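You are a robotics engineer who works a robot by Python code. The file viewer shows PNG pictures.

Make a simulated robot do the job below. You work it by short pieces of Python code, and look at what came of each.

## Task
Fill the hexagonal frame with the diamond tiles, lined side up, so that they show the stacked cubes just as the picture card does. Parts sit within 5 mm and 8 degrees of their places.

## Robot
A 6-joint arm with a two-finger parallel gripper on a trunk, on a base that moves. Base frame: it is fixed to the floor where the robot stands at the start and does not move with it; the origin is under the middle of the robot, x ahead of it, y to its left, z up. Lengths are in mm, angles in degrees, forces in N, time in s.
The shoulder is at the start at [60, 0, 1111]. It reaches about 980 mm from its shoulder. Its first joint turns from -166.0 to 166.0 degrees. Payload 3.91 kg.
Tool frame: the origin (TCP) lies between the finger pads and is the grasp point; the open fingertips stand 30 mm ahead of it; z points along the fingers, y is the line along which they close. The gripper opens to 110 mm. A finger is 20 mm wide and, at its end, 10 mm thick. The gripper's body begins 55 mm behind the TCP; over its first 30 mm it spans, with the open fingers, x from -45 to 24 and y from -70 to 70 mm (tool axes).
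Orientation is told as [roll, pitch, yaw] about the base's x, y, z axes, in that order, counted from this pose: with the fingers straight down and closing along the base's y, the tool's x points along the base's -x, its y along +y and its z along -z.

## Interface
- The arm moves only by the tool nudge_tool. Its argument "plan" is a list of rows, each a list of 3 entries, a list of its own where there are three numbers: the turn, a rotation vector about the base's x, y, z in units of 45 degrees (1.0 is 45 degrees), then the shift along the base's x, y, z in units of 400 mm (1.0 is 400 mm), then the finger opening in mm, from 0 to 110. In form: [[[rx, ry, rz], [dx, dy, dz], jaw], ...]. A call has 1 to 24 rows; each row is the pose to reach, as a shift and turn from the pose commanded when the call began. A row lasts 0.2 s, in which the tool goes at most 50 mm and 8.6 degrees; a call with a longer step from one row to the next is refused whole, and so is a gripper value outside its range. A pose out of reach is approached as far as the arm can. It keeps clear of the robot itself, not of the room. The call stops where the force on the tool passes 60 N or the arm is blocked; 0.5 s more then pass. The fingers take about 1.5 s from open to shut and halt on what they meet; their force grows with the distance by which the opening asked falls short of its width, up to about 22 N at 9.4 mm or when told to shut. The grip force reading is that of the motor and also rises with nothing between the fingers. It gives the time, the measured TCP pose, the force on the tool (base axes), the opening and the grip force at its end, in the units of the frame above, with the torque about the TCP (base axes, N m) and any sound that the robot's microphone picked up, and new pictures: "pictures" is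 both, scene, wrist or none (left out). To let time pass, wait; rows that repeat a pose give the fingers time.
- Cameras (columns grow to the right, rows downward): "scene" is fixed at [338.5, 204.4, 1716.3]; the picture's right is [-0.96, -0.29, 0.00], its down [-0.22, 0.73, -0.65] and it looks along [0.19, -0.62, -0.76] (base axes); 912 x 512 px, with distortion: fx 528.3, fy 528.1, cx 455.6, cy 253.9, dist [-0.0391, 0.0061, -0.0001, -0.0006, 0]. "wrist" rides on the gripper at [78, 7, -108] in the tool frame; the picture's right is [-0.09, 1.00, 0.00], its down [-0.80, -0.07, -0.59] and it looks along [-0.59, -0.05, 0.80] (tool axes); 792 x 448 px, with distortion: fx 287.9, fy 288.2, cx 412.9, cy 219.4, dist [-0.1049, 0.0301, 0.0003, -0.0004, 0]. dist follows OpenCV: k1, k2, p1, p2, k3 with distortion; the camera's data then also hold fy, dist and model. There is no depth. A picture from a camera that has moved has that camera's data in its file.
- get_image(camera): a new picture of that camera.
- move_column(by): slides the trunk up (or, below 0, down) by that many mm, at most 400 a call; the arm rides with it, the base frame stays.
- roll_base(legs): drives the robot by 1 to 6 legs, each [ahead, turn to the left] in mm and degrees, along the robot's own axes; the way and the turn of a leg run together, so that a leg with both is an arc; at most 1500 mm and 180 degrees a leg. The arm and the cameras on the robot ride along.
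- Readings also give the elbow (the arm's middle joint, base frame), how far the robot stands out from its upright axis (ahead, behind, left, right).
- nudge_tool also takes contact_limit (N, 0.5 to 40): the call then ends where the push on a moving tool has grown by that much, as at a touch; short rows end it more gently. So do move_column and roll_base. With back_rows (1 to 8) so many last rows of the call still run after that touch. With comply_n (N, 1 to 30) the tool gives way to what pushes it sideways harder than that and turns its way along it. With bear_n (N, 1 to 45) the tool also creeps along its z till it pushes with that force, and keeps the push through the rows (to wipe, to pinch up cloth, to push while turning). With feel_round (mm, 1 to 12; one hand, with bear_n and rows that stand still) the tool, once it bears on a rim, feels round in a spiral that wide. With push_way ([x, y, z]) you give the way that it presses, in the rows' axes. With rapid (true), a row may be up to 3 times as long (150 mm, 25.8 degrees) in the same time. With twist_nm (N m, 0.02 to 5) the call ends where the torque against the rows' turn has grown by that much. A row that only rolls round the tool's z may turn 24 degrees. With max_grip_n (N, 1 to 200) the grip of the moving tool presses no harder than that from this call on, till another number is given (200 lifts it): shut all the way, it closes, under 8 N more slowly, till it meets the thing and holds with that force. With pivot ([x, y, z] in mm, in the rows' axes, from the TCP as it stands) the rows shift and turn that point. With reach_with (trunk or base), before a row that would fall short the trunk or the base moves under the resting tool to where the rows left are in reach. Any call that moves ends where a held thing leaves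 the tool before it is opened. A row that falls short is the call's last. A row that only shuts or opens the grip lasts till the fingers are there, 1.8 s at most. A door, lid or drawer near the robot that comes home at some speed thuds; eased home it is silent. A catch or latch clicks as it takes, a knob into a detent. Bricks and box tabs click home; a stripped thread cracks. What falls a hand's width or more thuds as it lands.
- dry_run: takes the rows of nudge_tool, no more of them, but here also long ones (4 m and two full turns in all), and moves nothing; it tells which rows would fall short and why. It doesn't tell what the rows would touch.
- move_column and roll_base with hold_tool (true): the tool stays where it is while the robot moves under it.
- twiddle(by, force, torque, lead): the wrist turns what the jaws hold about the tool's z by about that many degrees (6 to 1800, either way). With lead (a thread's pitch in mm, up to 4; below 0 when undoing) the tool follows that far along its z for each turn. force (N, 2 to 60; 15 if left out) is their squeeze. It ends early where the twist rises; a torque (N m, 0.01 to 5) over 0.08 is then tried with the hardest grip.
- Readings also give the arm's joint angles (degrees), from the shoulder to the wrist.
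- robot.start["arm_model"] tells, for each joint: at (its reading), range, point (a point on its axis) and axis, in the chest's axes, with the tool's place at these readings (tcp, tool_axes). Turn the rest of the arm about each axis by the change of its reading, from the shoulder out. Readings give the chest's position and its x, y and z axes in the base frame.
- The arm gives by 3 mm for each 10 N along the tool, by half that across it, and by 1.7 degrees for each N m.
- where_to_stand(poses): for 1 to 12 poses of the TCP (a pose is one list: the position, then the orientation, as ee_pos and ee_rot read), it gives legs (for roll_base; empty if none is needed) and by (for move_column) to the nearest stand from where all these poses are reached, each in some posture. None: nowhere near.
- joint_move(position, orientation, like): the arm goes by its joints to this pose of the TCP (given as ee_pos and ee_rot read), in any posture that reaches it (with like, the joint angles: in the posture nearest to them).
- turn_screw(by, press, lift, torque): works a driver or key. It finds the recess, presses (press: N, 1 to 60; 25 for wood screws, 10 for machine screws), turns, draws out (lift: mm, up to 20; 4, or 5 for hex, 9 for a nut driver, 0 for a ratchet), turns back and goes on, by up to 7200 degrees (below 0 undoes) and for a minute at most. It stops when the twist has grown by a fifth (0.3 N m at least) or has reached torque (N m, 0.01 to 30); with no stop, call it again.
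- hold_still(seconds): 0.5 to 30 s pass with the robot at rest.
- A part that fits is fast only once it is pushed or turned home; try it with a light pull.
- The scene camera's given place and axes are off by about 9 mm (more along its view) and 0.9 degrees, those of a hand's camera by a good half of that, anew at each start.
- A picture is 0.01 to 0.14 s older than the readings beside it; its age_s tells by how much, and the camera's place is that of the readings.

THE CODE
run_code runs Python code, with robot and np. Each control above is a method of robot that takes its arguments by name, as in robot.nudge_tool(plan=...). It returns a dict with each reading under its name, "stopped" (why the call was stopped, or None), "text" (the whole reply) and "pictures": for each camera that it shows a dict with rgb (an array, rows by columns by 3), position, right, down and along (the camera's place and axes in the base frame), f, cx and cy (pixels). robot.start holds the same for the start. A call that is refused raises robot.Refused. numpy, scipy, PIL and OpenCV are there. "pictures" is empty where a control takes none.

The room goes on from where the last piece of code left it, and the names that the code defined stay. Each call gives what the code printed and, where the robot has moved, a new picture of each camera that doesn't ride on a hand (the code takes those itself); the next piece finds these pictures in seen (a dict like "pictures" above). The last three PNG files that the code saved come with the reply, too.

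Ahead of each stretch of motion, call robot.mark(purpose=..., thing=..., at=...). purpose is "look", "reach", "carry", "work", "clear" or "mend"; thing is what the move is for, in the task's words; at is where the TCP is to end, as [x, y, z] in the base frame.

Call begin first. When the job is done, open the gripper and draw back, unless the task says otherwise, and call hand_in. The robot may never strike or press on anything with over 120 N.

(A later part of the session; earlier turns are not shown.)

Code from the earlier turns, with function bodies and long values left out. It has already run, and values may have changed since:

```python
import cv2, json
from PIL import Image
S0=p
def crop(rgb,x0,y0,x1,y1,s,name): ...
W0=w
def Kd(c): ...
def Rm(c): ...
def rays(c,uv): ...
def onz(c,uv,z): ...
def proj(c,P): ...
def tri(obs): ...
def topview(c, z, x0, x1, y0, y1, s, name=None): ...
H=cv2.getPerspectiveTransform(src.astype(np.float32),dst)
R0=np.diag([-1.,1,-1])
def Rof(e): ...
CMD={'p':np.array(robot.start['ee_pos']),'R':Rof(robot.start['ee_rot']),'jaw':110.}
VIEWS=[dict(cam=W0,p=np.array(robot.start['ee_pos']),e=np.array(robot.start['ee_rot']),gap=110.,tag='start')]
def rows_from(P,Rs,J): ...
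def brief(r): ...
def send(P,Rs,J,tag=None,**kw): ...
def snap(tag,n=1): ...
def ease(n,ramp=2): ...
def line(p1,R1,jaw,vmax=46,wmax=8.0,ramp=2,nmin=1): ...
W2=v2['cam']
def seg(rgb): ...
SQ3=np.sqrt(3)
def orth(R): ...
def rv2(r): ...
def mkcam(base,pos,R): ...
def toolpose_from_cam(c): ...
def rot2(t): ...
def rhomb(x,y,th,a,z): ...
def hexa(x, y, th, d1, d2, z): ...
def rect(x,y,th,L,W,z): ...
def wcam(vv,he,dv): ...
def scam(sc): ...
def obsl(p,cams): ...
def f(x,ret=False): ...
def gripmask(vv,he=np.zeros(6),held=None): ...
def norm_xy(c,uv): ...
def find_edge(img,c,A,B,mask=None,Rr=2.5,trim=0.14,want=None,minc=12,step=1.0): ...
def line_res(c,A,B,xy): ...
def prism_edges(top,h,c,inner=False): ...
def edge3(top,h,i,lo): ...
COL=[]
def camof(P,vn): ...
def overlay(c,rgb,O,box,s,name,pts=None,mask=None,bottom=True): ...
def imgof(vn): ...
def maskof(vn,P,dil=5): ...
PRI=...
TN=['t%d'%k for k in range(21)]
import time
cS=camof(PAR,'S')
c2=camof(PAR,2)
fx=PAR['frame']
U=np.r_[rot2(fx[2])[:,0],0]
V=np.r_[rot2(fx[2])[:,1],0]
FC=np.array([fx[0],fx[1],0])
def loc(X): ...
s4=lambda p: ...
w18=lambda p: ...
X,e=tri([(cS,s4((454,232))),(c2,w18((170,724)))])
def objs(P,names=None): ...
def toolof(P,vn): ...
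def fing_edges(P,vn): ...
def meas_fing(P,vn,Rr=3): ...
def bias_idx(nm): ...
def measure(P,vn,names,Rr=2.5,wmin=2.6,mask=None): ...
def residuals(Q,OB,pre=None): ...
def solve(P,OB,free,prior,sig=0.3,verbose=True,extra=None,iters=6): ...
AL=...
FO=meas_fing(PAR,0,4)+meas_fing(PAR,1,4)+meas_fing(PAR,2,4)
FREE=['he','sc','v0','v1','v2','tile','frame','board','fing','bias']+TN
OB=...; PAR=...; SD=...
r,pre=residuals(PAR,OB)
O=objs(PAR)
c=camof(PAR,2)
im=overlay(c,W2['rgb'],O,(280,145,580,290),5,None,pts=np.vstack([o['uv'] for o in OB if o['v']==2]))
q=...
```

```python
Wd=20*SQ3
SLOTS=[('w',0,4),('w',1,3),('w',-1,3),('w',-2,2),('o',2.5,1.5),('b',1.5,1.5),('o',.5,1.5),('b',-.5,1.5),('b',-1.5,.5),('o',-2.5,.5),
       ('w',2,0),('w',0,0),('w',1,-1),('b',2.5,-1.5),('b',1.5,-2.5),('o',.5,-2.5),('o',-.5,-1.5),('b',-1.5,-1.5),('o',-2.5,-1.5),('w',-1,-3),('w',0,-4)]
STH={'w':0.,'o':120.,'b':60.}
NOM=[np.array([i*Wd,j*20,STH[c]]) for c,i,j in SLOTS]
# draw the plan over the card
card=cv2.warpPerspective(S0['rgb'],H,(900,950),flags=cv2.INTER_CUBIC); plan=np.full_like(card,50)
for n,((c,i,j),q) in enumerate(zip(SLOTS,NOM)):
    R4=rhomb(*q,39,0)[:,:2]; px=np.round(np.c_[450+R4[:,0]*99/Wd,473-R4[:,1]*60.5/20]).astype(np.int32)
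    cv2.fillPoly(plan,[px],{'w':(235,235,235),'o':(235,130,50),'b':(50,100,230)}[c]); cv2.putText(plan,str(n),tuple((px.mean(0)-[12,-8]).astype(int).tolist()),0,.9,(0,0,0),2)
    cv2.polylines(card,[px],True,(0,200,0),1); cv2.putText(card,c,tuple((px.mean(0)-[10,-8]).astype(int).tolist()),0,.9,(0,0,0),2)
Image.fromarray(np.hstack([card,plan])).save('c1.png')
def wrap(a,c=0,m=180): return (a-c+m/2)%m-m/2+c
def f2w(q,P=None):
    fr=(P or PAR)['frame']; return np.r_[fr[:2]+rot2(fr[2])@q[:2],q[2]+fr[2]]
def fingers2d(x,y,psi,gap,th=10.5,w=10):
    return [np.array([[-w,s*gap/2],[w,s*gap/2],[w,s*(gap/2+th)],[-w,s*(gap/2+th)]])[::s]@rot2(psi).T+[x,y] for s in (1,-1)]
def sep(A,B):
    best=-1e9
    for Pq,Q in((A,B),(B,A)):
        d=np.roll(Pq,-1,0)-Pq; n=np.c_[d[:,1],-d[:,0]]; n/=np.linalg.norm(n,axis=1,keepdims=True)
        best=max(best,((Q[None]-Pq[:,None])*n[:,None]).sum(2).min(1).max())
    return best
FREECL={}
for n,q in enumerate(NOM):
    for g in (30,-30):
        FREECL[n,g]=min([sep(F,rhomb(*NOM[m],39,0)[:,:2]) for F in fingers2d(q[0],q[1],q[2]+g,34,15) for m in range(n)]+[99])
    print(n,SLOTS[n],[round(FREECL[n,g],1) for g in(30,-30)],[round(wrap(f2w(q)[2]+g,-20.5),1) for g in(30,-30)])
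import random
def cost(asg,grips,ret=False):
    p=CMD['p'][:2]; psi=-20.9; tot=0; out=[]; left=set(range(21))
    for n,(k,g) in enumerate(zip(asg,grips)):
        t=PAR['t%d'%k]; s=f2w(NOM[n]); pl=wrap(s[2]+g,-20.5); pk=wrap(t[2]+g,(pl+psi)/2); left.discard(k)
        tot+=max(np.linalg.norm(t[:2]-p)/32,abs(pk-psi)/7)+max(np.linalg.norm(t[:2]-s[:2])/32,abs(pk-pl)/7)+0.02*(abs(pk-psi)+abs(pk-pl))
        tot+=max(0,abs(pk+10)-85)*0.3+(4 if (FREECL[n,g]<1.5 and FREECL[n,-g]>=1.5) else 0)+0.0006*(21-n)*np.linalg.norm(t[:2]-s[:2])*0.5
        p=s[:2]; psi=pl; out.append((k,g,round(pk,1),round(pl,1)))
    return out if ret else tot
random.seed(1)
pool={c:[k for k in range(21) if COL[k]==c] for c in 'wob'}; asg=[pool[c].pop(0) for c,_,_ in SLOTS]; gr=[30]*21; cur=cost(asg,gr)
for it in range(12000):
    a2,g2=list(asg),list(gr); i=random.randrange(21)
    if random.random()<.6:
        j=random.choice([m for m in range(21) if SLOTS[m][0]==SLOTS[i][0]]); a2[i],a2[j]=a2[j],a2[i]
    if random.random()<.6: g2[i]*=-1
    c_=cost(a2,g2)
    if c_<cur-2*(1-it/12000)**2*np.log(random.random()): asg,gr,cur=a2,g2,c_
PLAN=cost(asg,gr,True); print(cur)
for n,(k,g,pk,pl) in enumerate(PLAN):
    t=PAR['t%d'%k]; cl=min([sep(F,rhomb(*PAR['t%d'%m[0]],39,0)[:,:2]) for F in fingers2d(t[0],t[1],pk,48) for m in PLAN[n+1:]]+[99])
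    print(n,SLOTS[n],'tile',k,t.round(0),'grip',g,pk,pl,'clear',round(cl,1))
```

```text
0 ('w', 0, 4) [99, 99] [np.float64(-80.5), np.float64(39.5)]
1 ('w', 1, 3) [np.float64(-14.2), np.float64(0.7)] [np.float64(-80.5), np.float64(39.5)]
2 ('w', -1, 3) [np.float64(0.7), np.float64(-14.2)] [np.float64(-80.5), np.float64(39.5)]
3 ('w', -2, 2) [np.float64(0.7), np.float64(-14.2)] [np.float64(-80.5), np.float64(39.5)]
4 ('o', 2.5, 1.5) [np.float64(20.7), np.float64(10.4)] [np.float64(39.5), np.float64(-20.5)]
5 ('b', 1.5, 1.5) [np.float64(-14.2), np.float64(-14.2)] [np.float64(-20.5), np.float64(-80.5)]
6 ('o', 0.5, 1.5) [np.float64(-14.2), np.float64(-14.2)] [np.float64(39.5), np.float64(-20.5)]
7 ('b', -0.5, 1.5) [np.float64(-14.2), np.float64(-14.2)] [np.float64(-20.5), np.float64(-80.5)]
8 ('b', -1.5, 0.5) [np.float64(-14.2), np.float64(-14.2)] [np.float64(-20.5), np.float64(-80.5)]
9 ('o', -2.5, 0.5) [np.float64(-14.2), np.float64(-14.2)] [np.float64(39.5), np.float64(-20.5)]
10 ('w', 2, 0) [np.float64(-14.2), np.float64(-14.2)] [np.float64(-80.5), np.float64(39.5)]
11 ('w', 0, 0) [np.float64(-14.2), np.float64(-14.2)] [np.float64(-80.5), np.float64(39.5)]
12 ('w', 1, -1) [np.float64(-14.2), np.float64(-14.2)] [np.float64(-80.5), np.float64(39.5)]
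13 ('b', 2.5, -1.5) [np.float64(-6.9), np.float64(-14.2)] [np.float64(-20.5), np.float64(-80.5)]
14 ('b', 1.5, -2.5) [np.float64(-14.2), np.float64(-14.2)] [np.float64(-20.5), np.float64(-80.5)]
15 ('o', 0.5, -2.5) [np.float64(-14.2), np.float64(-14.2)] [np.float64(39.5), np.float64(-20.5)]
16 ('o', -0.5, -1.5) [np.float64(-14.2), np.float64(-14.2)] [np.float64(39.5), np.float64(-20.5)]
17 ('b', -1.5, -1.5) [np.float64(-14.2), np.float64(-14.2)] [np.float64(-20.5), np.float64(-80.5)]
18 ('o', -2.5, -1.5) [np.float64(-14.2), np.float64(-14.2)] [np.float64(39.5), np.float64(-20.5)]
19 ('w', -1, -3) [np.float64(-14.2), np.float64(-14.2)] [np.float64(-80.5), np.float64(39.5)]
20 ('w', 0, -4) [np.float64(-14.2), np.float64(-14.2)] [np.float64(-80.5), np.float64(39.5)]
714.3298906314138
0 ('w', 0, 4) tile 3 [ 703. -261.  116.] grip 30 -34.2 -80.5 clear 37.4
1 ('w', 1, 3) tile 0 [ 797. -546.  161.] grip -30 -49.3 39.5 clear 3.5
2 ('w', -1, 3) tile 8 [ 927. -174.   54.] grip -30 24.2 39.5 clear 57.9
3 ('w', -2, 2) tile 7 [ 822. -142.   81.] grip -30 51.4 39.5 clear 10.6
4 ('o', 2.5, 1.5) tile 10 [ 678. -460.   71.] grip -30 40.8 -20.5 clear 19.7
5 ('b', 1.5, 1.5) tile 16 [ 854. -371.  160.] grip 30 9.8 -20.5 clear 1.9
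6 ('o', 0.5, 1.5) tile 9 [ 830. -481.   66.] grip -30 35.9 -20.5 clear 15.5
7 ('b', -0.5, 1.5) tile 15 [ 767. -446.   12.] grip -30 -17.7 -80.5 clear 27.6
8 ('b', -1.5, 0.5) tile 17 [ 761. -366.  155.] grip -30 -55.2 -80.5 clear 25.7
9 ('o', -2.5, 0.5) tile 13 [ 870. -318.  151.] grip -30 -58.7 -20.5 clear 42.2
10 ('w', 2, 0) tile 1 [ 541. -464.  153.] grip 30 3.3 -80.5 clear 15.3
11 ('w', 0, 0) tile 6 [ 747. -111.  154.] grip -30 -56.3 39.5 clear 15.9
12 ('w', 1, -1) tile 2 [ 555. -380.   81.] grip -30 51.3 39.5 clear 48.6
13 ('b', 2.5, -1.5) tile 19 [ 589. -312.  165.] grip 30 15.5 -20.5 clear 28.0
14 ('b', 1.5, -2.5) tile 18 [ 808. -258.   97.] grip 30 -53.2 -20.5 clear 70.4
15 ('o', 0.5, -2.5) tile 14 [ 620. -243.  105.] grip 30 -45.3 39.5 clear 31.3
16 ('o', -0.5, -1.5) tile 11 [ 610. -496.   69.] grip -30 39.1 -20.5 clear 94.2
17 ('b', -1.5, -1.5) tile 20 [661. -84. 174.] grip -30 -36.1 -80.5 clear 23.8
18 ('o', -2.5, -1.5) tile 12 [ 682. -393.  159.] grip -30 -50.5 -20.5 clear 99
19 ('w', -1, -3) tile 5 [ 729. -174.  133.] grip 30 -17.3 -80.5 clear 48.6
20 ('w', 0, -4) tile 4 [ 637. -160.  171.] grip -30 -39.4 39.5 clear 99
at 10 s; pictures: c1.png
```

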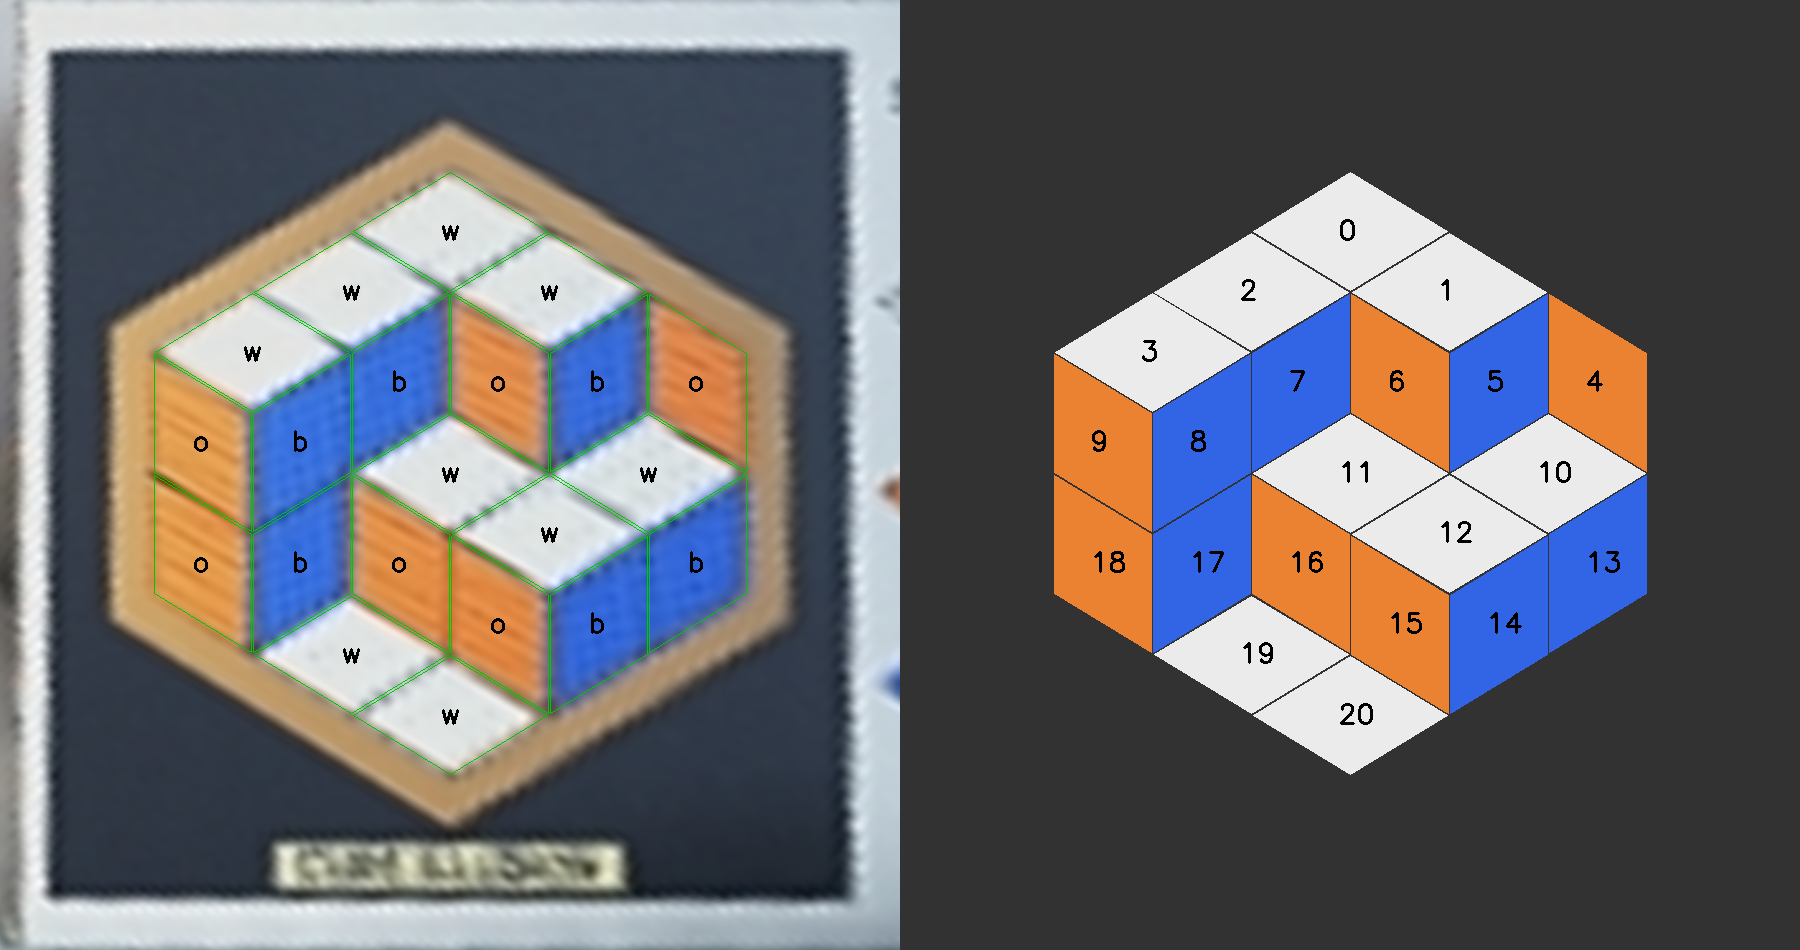

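```python
CLR=np.array([[[min(sep(F,rhomb(*PAR['t%d'%m],39,0)[:,:2]) for F in fingers2d(*PAR['t%d'%k][:2],PAR['t%d'%k][2]+g,48)) if m!=k else 99 for m in range(21)] for g in(30,-30)] for k in range(21)])
def cost2(a,g):
    c=cost(a,g)
    c+=sum(20 for n in range(20) if CLR[a[n],0 if g[n]>0 else 1][a[n+1:]].min()<6)
    c+=30*((g[1]!=-30)+(g[2]!=30)+(g[3]!=30))+30*(a[0]!=3)
    return c
cur=cost2(asg,gr); N=15000
for it in range(N):
    a2,g2=list(asg),list(gr); i=random.randrange(21)
    if random.random()<.6:
        j=random.choice([m for m in range(21) if SLOTS[m][0]==SLOTS[i][0]]); a2[i],a2[j]=a2[j],a2[i]
    if random.random()<.6: g2[i]*=-1
    c_=cost2(a2,g2)
    if c_<cur-2*(1-it/N)**2*np.log(random.random()): asg,gr,cur=a2,g2,c_
PLAN=cost(asg,gr,True); print(cur)
for n,(k,g,pk,pl) in enumerate(PLAN): print(n,SLOTS[n],'tile',k,PAR['t%d'%k].round(0),'grip',g,pk,pl,'clear',round(CLR[k,0 if g>0 else 1][asg[n:]].min(),1))
CMD['R']=Rof([0,0,-20.85]); CMD['psi']=-20.85
def Rpsi(psi): return Rof([0,0,psi])
def psi_of(R): M_=R@R0; return np.degrees(np.arctan2(M_[1,0],M_[0,0]))
def arc(p0,psi0,p1,psi1,h0,h1,vmax=44,wmax=7.8):
    p0=np.array(p0,float);p1=np.array(p1,float); C=[p0,p0+[0,0,h0],p1+[0,0,h1],p1]
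    for n in range(3,23):
        t=np.arange(1,n+1)/n; t=t-0.25*np.sin(2*np.pi*t)/(2*np.pi)*(1 if n<8 else 0)
        B=np.array([(1-t)**3,3*t*(1-t)**2,3*t*t*(1-t),t**3]).T@np.array(C)
        s=np.r_[0,ease(n-1,1)] if h0>0 else ease(n,1)
        if np.linalg.norm(np.diff(np.vstack([p0,B]),axis=0),axis=1).max()<=vmax and np.diff(np.r_[0,s]).max()*abs(psi1-psi0)<=wmax: break
    return list(B),[psi0+(psi1-psi0)*k for k in s]
k,g,pk,pl=PLAN[0]; t=PAR['t%d'%k]
goal=np.array([t[0],t[1],PAR['tile'][2]+30+24])
P,ps=arc(CMD['p'],CMD['psi'],goal,pk,0,70)
Rs=[Rpsi(a) for a in ps]; J=[48]*len(P)
print(len(P),robot.dry_run(plan=rows_from(P,Rs,J))['text'])
robot.mark(purpose='reach',thing='white diamond tile',at=[float(t[0]),float(t[1]),float(PAR['tile'][2]+26)])
r=send(P,Rs,J,tag='hover0')
def newview(tag,n=6):
    v=snap(tag,n); v['tp']=toolpose_from_cam(v['cam']); v['cmd']=(CMD['p'].copy(),CMD['R'].copy()); vn=len(VIEWS)-1
    PAR['v%d'%vn]=np.zeros(6); PRI['v%d'%vn]=(0,np.array([.7,.7,.7,.1,.1,.1])); return vn
vn=newview('hover0')
print(VIEWS[vn]['tp'][0]-CMD['p'])
overlay(camof(PAR,vn),VIEWS[vn]['cam']['rgb'],objs(PAR),(0,0,792,320),2,'c1.png');
```

```text
720.3818904320651
0 ('w', 0, 4) tile 3 [ 703. -261.  116.] grip 30 -34.2 -80.5 clear 37.4
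1 ('w', 1, 3) tile 5 [ 729. -174.  133.] grip -30 -77.3 39.5 clear 20.7
2 ('w', -1, 3) tile 0 [ 797. -546.  161.] grip 30 10.7 -80.5 clear 14.9
3 ('w', -2, 2) tile 8 [ 927. -174.   54.] grip 30 -95.8 -80.5 clear 54.3
4 ('o', 2.5, 1.5) tile 13 [ 870. -318.  151.] grip -30 -58.7 -20.5 clear 11.3
5 ('b', 1.5, 1.5) tile 16 [ 854. -371.  160.] grip 30 9.8 -20.5 clear 41.6
6 ('o', 0.5, 1.5) tile 9 [ 830. -481.   66.] grip -30 35.9 -20.5 clear 15.5
7 ('b', -0.5, 1.5) tile 15 [ 767. -446.   12.] grip -30 -17.7 -80.5 clear 27.6
8 ('b', -1.5, 0.5) tile 17 [ 761. -366.  155.] grip -30 -55.2 -80.5 clear 25.7
9 ('o', -2.5, 0.5) tile 12 [ 682. -393.  159.] grip -30 -50.5 -20.5 clear 22.0
10 ('w', 2, 0) tile 1 [ 541. -464.  153.] grip 30 3.3 -80.5 clear 15.3
11 ('w', 0, 0) tile 7 [ 822. -142.   81.] grip 30 -68.6 -80.5 clear 21.4
12 ('w', 1, -1) tile 2 [ 555. -380.   81.] grip 30 -68.7 -80.5 clear 26.1
13 ('b', 2.5, -1.5) tile 18 [ 808. -258.   97.] grip 30 -53.2 -20.5 clear 99.0
14 ('b', 1.5, -2.5) tile 20 [661. -84. 174.] grip -30 -36.1 -80.5 clear 23.8
15 ('o', 0.5, -2.5) tile 14 [ 620. -243.  105.] grip 30 -45.3 39.5 clear 19.3
16 ('o', -0.5, -1.5) tile 11 [ 610. -496.   69.] grip -30 39.1 -20.5 clear 37.0
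17 ('b', -1.5, -1.5) tile 19 [ 589. -312.  165.] grip 30 15.5 -20.5 clear 99.0
18 ('o', -2.5, -1.5) tile 10 [ 678. -460.   71.] grip -30 40.8 -20.5 clear 99.0
19 ('w', -1, -3) tile 4 [ 637. -160.  171.] grip -30 -39.4 39.5 clear 65.5
20 ('w', 0, -4) tile 6 [ 747. -111.  154.] grip 30 3.7 -80.5 clear 99.0
10 every row is in reach
t 12.7 pos [703.8, -258.4, 875.9] rot [0.2, -0.1, -34.0] F [-0.9, -0.6, 0.1] gap 47.5 gf 0.1 stop None | err [ 0.9  2.3 -0.2]
   > joints allow a turn about the tool's z of: [140.0, -200.0]
[0.07206164 0.4802641  1.4421432 ]
at 13 s; pictures: scene, c1.png
```

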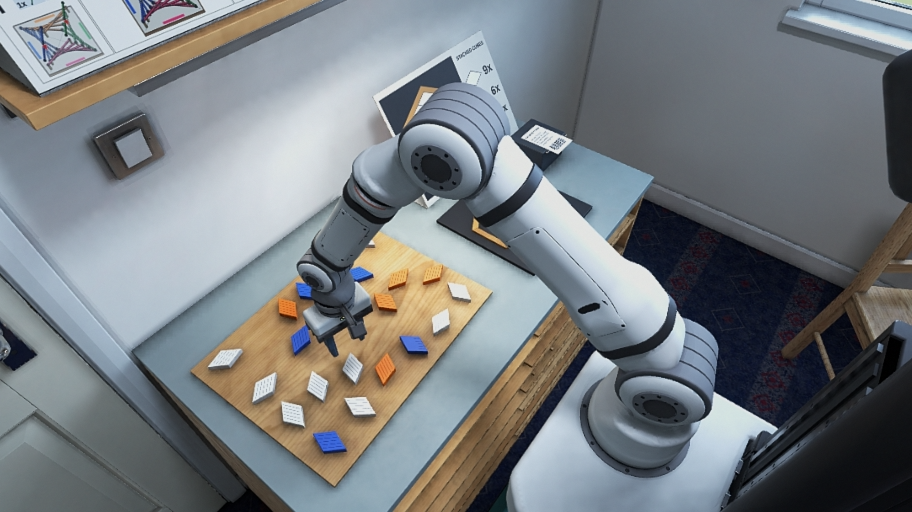

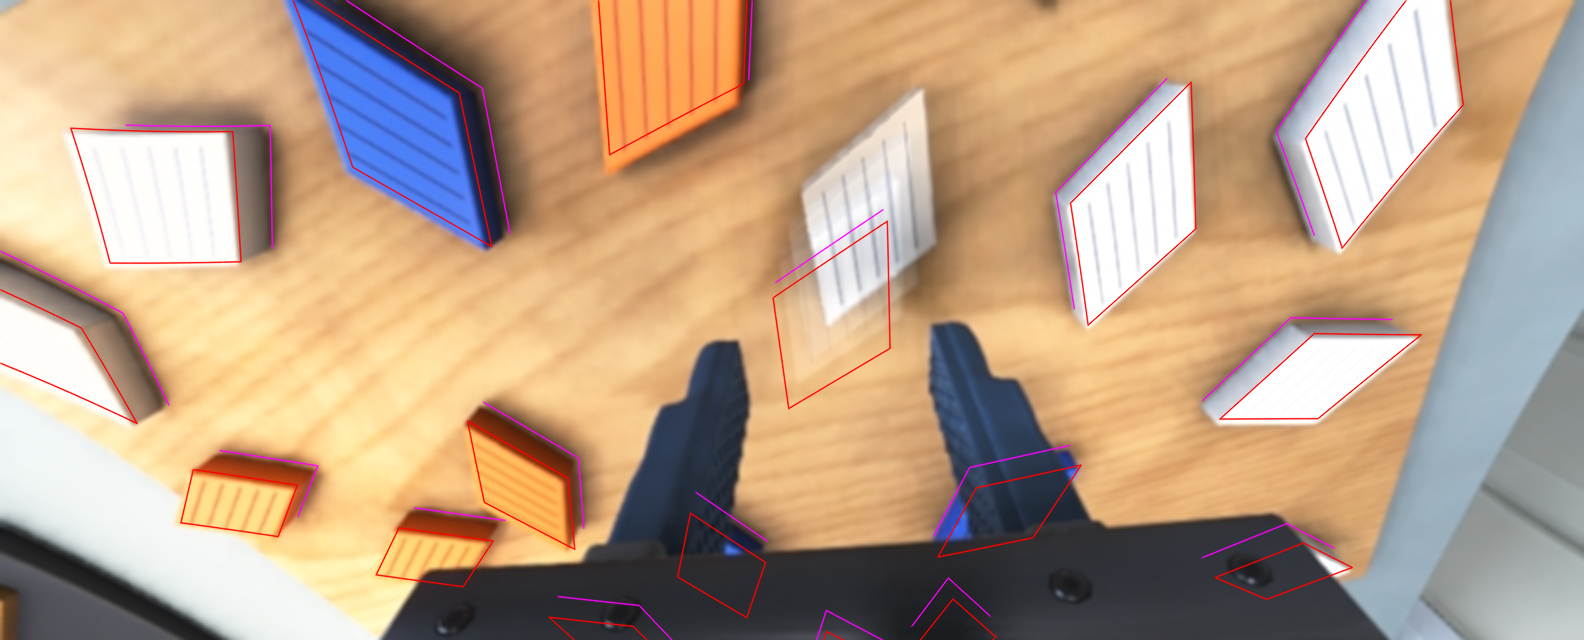

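```python
a=robot.get_image(camera='wrist'); print(a['text'],a['taken'])
Image.fromarray(a['pictures']['wrist']['rgb']).resize((1584,896),Image.BICUBIC).save('c1.png')
b=robot.get_image(camera='scene')['pictures']['scene']
im=overlay(camof(PAR,'S'),b['rgb'],objs(PAR),(180,210,510,500),3.5,'c2.png')
```

```text
taken
at 13 s; pictures: c1.png, c2.png
```

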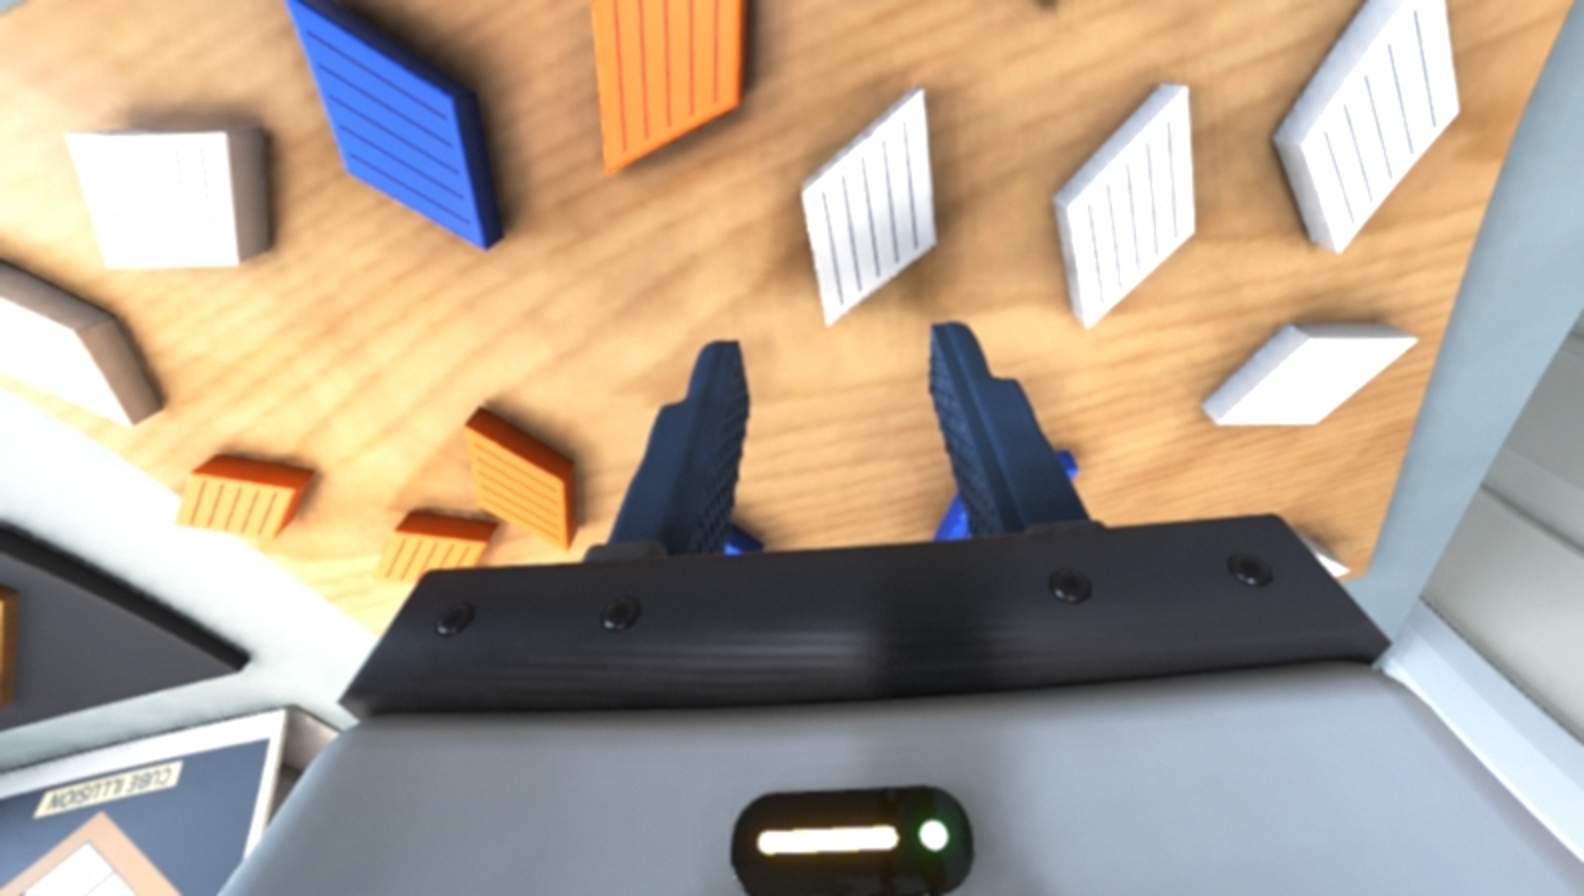

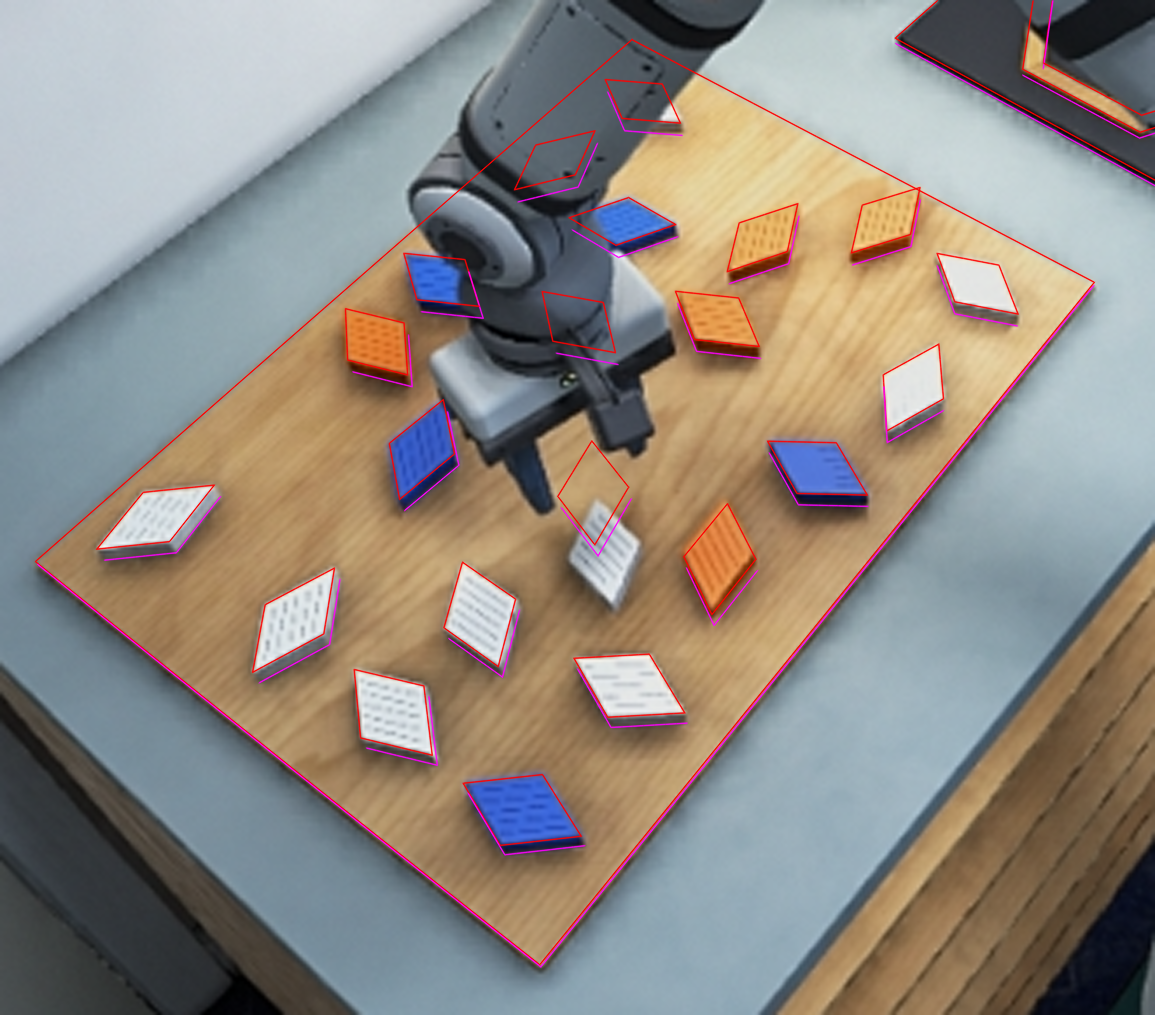

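```python
ims=[robot.get_image(camera='wrist')['pictures']['wrist'] for i in range(6)]
g0=cv2.cvtColor(ims[0]['rgb'],cv2.COLOR_RGB2GRAY).astype(np.float32)
for i in ims:
    g=cv2.cvtColor(i['rgb'],cv2.COLOR_RGB2GRAY).astype(np.float32)
    print(i['age_s'],i['position'],np.round(cv2.phaseCorrelate(g0[:250],g[:250])[0],2),np.abs(g-g0).mean().round(2),g.mean().round(1),cv2.Laplacian(cv2.GaussianBlur(g,(0,0),1),cv2.CV_32F).std().round(2))
g=cv2.cvtColor(VIEWS[3]['cam']['rgb'],cv2.COLOR_RGB2GRAY).astype(np.float32); print(VIEWS[3]['cam']['position'],np.round(cv2.phaseCorrelate(g0[:250],g[:250])[0],2),cv2.Laplacian(cv2.GaussianBlur(g,(0,0),1),cv2.CV_32F).std().round(2))
VIEWS[3]['cam']=dict(ims[0]); VIEWS[3]['cam']['rgb']=np.round(np.mean([i['rgb'] for i in ims],0)).astype(np.uint8); VIEWS[3]['tp']=toolpose_from_cam(ims[0]); VIEWS[3]['gapx']=47.8
OB=[o for o in OB if o['o']!='t3']
c=camof(PAR,3); q=onz(c,np.array([(922,88),(936,243),(828,324),(802,191)])/2-.25,822.); d=q[0]-q[2]
PAR['t3']=np.r_[q.mean(0)[:2],np.degrees(np.arctan2(d[1],d[0]))%180]; PRI['t3']=(PAR['t3'].copy(),np.array([5,5,8.])); print(PAR['t3'])
for Rr in (5,3,2):
    O3=measure(PAR,3,TN+['tray'],Rr)
    PAR,SD=solve(PAR,O3,['v3'] if Rr==5 else ['v3','t3'],{'v3':(0,np.array([5,5,5,1,1,1.]))})
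print(PAR['v3'])
for it in range(2):
    O3=measure(PAR,3,TN+['tray'],2)+meas_fing(PAR,3,2)
    PAR,SD=solve(PAR,OB+O3,FREE+['tray','v3'],PRI)
for k in ['he','sc','v0','v1','v2','v3','tile','frame','tray','board','fing','bias','t3']: print(k,PAR[k].round(2),SD[k].round(2))
overlay(camof(PAR,3),VIEWS[3]['cam']['rgb'],objs(PAR),(0,0,792,320),2,'c1.png',pts=np.vstack([o['uv'] for o in O3]));
```

```text
0.12 [ 642.2 -210.7  985.7] [0. 0.] 0.0 147.2 3.63
0.12 [ 642.2 -210.7  985.7] [ 0.06 -0.02] 15.34 162.5 3.72
0.12 [ 642.2 -210.7  985.7] [ 0.06 -0.01] 14.89 162.1 3.72
0.12 [ 642.2 -210.7  985.7] [ 0.07 -0.01] 17.16 164.3 3.73
0.12 [ 642.2 -210.7  985.7] [ 0.07 -0.02] 18.82 166.0 3.73
0.12 [ 642.2 -210.7  985.7] [ 0.07 -0.  ] 15.94 163.1 3.72
[ 642.2 -210.6  985.7] [0.03 0.04] 3.55
[ 684.68217033 -233.24482338  121.44762315]
n 339 med|r| px 0.53 out 100
n 347 med|r| px 0.395 out 49
n 341 med|r| px 0.387 out 43
[-0.04419116  2.0247133  -1.00106103 -0.08245743 -0.00996483  0.0252007 ]
n 1146 med|r| px 0.133 out 36
n 1146 med|r| px 0.136 out 36
he [-2.88 -5.1   4.86 -0.44 -0.37 -0.23] [0.23 0.19 0.47 0.05 0.07 0.08]
sc [11.99 -3.66 -7.92 -1.38 -0.24 -0.04] [1.92 1.74 2.05 0.09 0.09 0.1 ]
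v0 [ 2.56  0.28  0.05  0.   -0.02  0.06] [1.7  1.83 0.69 0.1  0.1  0.22]
v1 [ 0.7  -0.41  0.06 -0.05  0.01  0.13] [0.85 0.74 0.49 0.06 0.08 0.07]
v2 [-0.65  0.28  0.34  0.09 -0.    0.05] [0.52 0.51 0.47 0.05 0.07 0.06]
v3 [-0.05  0.95 -0.34 -0.09  0.   -0.  ] [0.48 0.5  0.48 0.06 0.07 0.07]
tile [ 38.73  12.03 823.02] [0.1  0.08 0.82]
frame [ 478.76 -743.93 -110.56  103.65   86.42   13.35  819.14    5.73] [0.82 1.17 0.1  0.31 0.25 0.18 0.93 0.91]
tray [ 728.47 -314.88 -107.67  494.23  376.49] [1.48 0.65 0.11 1.09 2.71]
board [ -1.98  -0.54 279.78 277.93] [1.12 0.43 1.48 1.08]
fing [ 9.65  0.71 29.93] [0.08 0.09 0.3 ]
bias [ 0.82  0.26  0.13  0.37 -0.57] [0.05 0.05 0.05 0.07 0.14]
t3 [ 684.58 -232.76  121.37] [0.54 0.49 0.18]
at 13 s; pictures: c1.png
```

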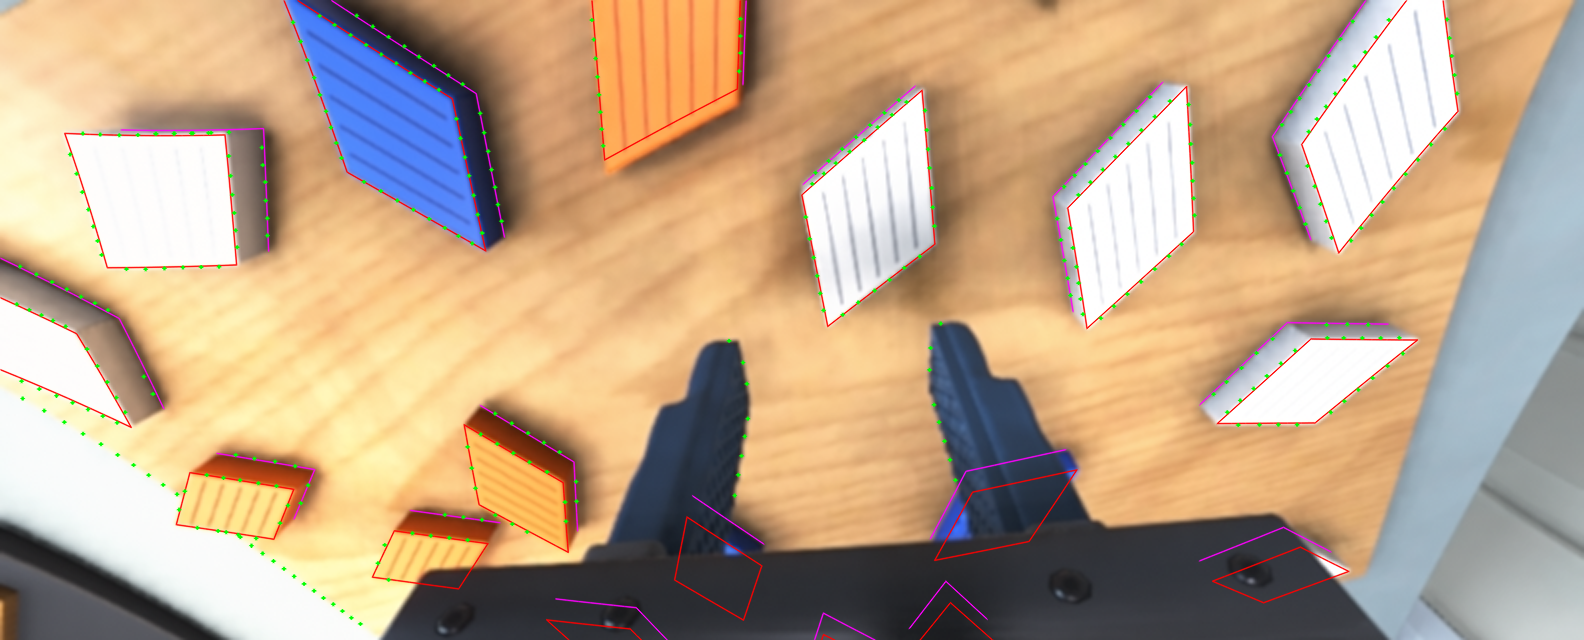

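```python
def cmd_for(vn,p_des,psi_des,level=0.0):
    """command that takes the tool to the wished true pose, from the true pose seen in view vn"""
    pa,Ra=toolof(PAR,vn); pc,Rc=VIEWS[vn]['cmd']
    return np.array(p_des)-(pa-pc), psi_des-(psi_of(Ra)-psi_of(Rc))
def tilt(R): return np.degrees([R[1,2],-R[0,2]])
for vn in (2,3):
    pa,Ra=toolof(PAR,vn); print(vn,pa.round(2),psi_of(Ra).round(2),tilt(Ra).round(2),'reading',VIEWS[vn]['p'],VIEWS[vn]['e'])
print('cmd',CMD['p'],psi_of(CMD['R']))
k,g,pk,pl=PLAN[0]; t=PAR['t3']; DEPTH=4.5
pc,psc=cmd_for(3,[t[0],t[1],PAR['tile'][2]+30-DEPTH],wrap(t[2]+g,pk))
print(pc,psc)
P,ps=arc(CMD['p'],psi_of(CMD['R']),pc,psc,0,26,vmax=14)
ps=[ps[min(i+1,len(ps)-1)] for i in range(len(ps))]
print(np.round(P,1),np.round(ps,1))
robot.mark(purpose='reach',thing='white diamond tile',at=pc.tolist())
r=send(P+[P[-1]]*2,[Rpsi(a) for a in ps+[ps[-1]]*2],[48]*(len(P)+1)+[0],tag='grasp0',max_grip_n=10)
vn=newview('grasp0',4)
overlay(camof(PAR,vn),VIEWS[vn]['cam']['rgb'],objs(PAR),(0,0,792,320),2,'c1.png');
crop(VIEWS[vn]['cam']['rgb'],320,100,520,280,6,'c2.png')
```

```text
2 [ 533.8  -434.1  1038.74] -20.77 [ 0.13 -0.02] reading [ 533.5 -434.8 1038.3] [  0.1   0.  -20.9]
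3 [ 702.93 -259.37  877.15] -34.03 [-0.05 -0.12] reading [ 703.8 -258.4  875.9] [  0.2  -0.1 -34. ]
cmd [ 702.90432311 -260.72984744  876.05744123] -34.20000000000001
[ 684.55879593 -234.11981429  847.42826228] -28.802101394460898
[[ 701.6 -258.9  875.8]
 [ 697.1 -252.2  873.8]
 [ 690.4 -242.6  868. ]
 [ 685.8 -236.   858.3]
 [ 684.6 -234.1  847.4]] [-32.2 -30.8 -29.5 -28.8 -28.8]
t 17.4 pos [684.6, -231.5, 851.4] rot [0.1, -0.1, -29.0] F [-2.1, -1.8, 15.6] gap 1.2 gf 2.9 stop None | err [0.  2.6 4. ]
   > mean force: [0.35, 1.21, 13.94]
   > joints allow a turn about the tool's z of: [140.0, -190.0]
at 17 s; pictures: scene, c1.png, c2.png
```

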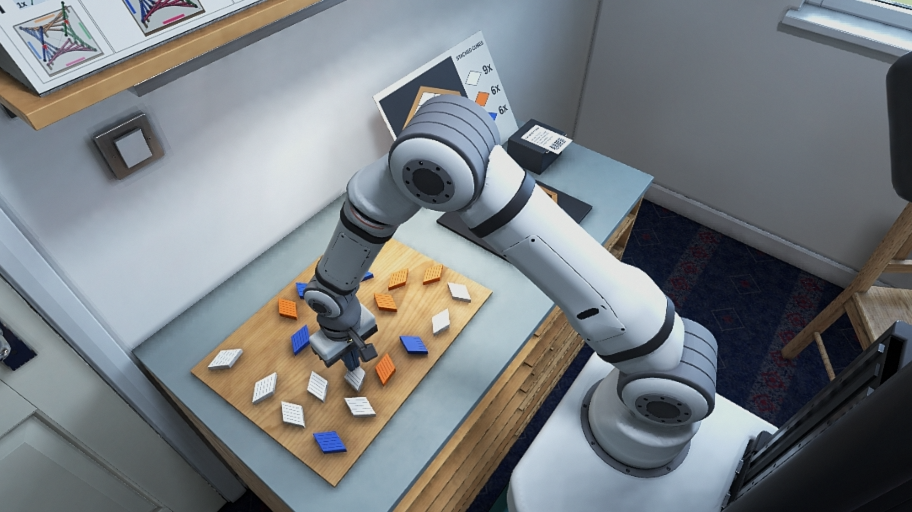

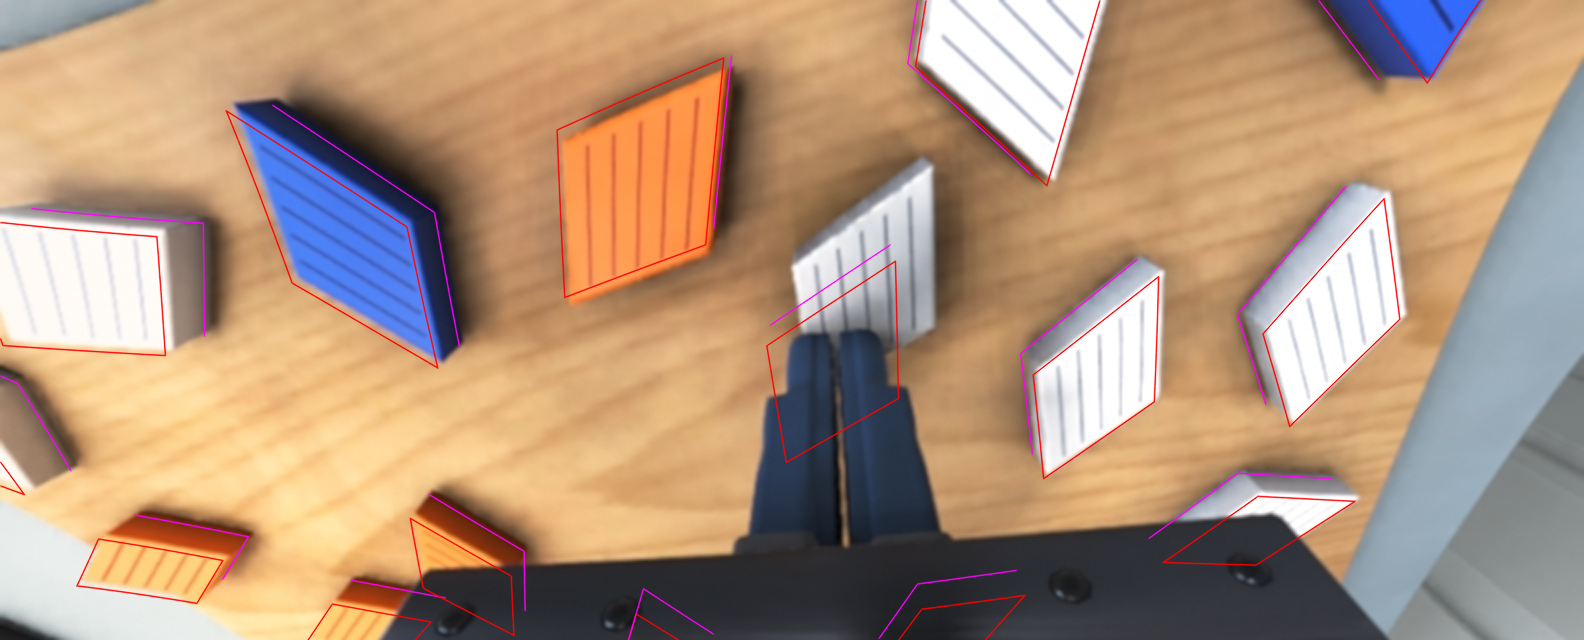

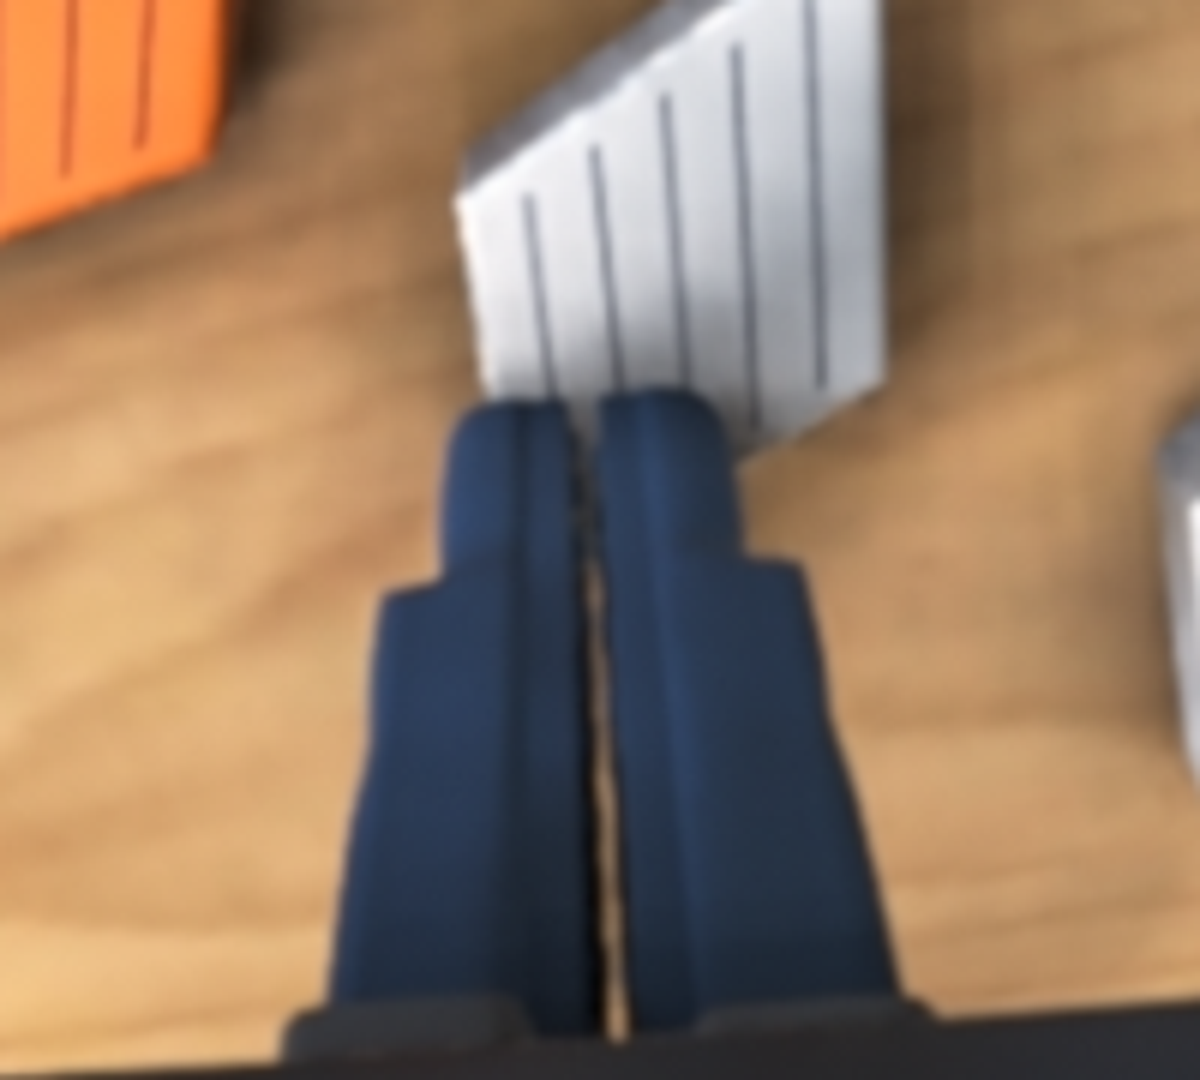

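```python
old=VIEWS[4]['cam']
ims=[robot.get_image(camera='wrist')['pictures']['wrist'] for i in range(4)]
print([ (i['position'],i['age_s']) for i in ims], old['position'])
VIEWS[4]['cam']=dict(ims[0]); VIEWS[4]['cam']['rgb']=np.round(np.mean([i['rgb'] for i in ims],0)).astype(np.uint8); VIEWS[4]['tp']=toolpose_from_cam(ims[0])
names=[n for n in TN if n not in('t3','t14')]
PAR['v4']=np.array([0,0,2.,0,0,0])
for Rr in (6,4,3,2):
    O4=measure(PAR,4,names+['tray'],Rr)
    PAR,SD=solve(PAR,O4,['v4'],{'v4':(0,np.array([5,5,5,1,1,1.]))})
print(PAR['v4'],toolof(PAR,4)[0],tilt(toolof(PAR,4)[1]),VIEWS[4]['tp'][0])
c=camof(PAR,4); q=onz(c,np.array([(933,166),(935,328),(792,265)])/2-.25,PAR['tile'][2]); d=q[0]-(q[1]+q[2])/2
print(np.r_[((q[1]+q[2])/2)[:2],np.degrees(np.arctan2(d[1],d[0]))%180])
PAR['t3']=np.r_[((q[1]+q[2])/2)[:2],np.degrees(np.arctan2(d[1],d[0]))%180]
overlay(c,VIEWS[4]['cam']['rgb'],objs(PAR),(0,0,792,320),2,'c1.png',pts=np.vstack([o['uv'] for o in O4]));
```

```text
[(array([ 618.3, -186.9,  960.7]), 0.124), (array([ 618.3, -186.9,  960.7]), 0.124), (array([ 618.3, -186.9,  960.7]), 0.124), (array([ 618.3, -186.9,  960.7]), 0.124)] [ 618.3 -186.9  960.7]
n 267 med|r| px 0.379 out 42
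n 272 med|r| px 0.343 out 18
n 273 med|r| px 0.341 out 17
n 274 med|r| px 0.332 out 16
[ 0.175762   -1.44802042  0.97865882 -0.15980351 -0.01469094 -0.01009761] [ 683.26989932 -232.52813982  853.43810812] [-0.16234736 -0.06555595] [ 683.09413733 -231.0801194   852.45944929]
[ 671.76847658 -216.3431227   122.59329918]
at 17 s; pictures: c1.png
```

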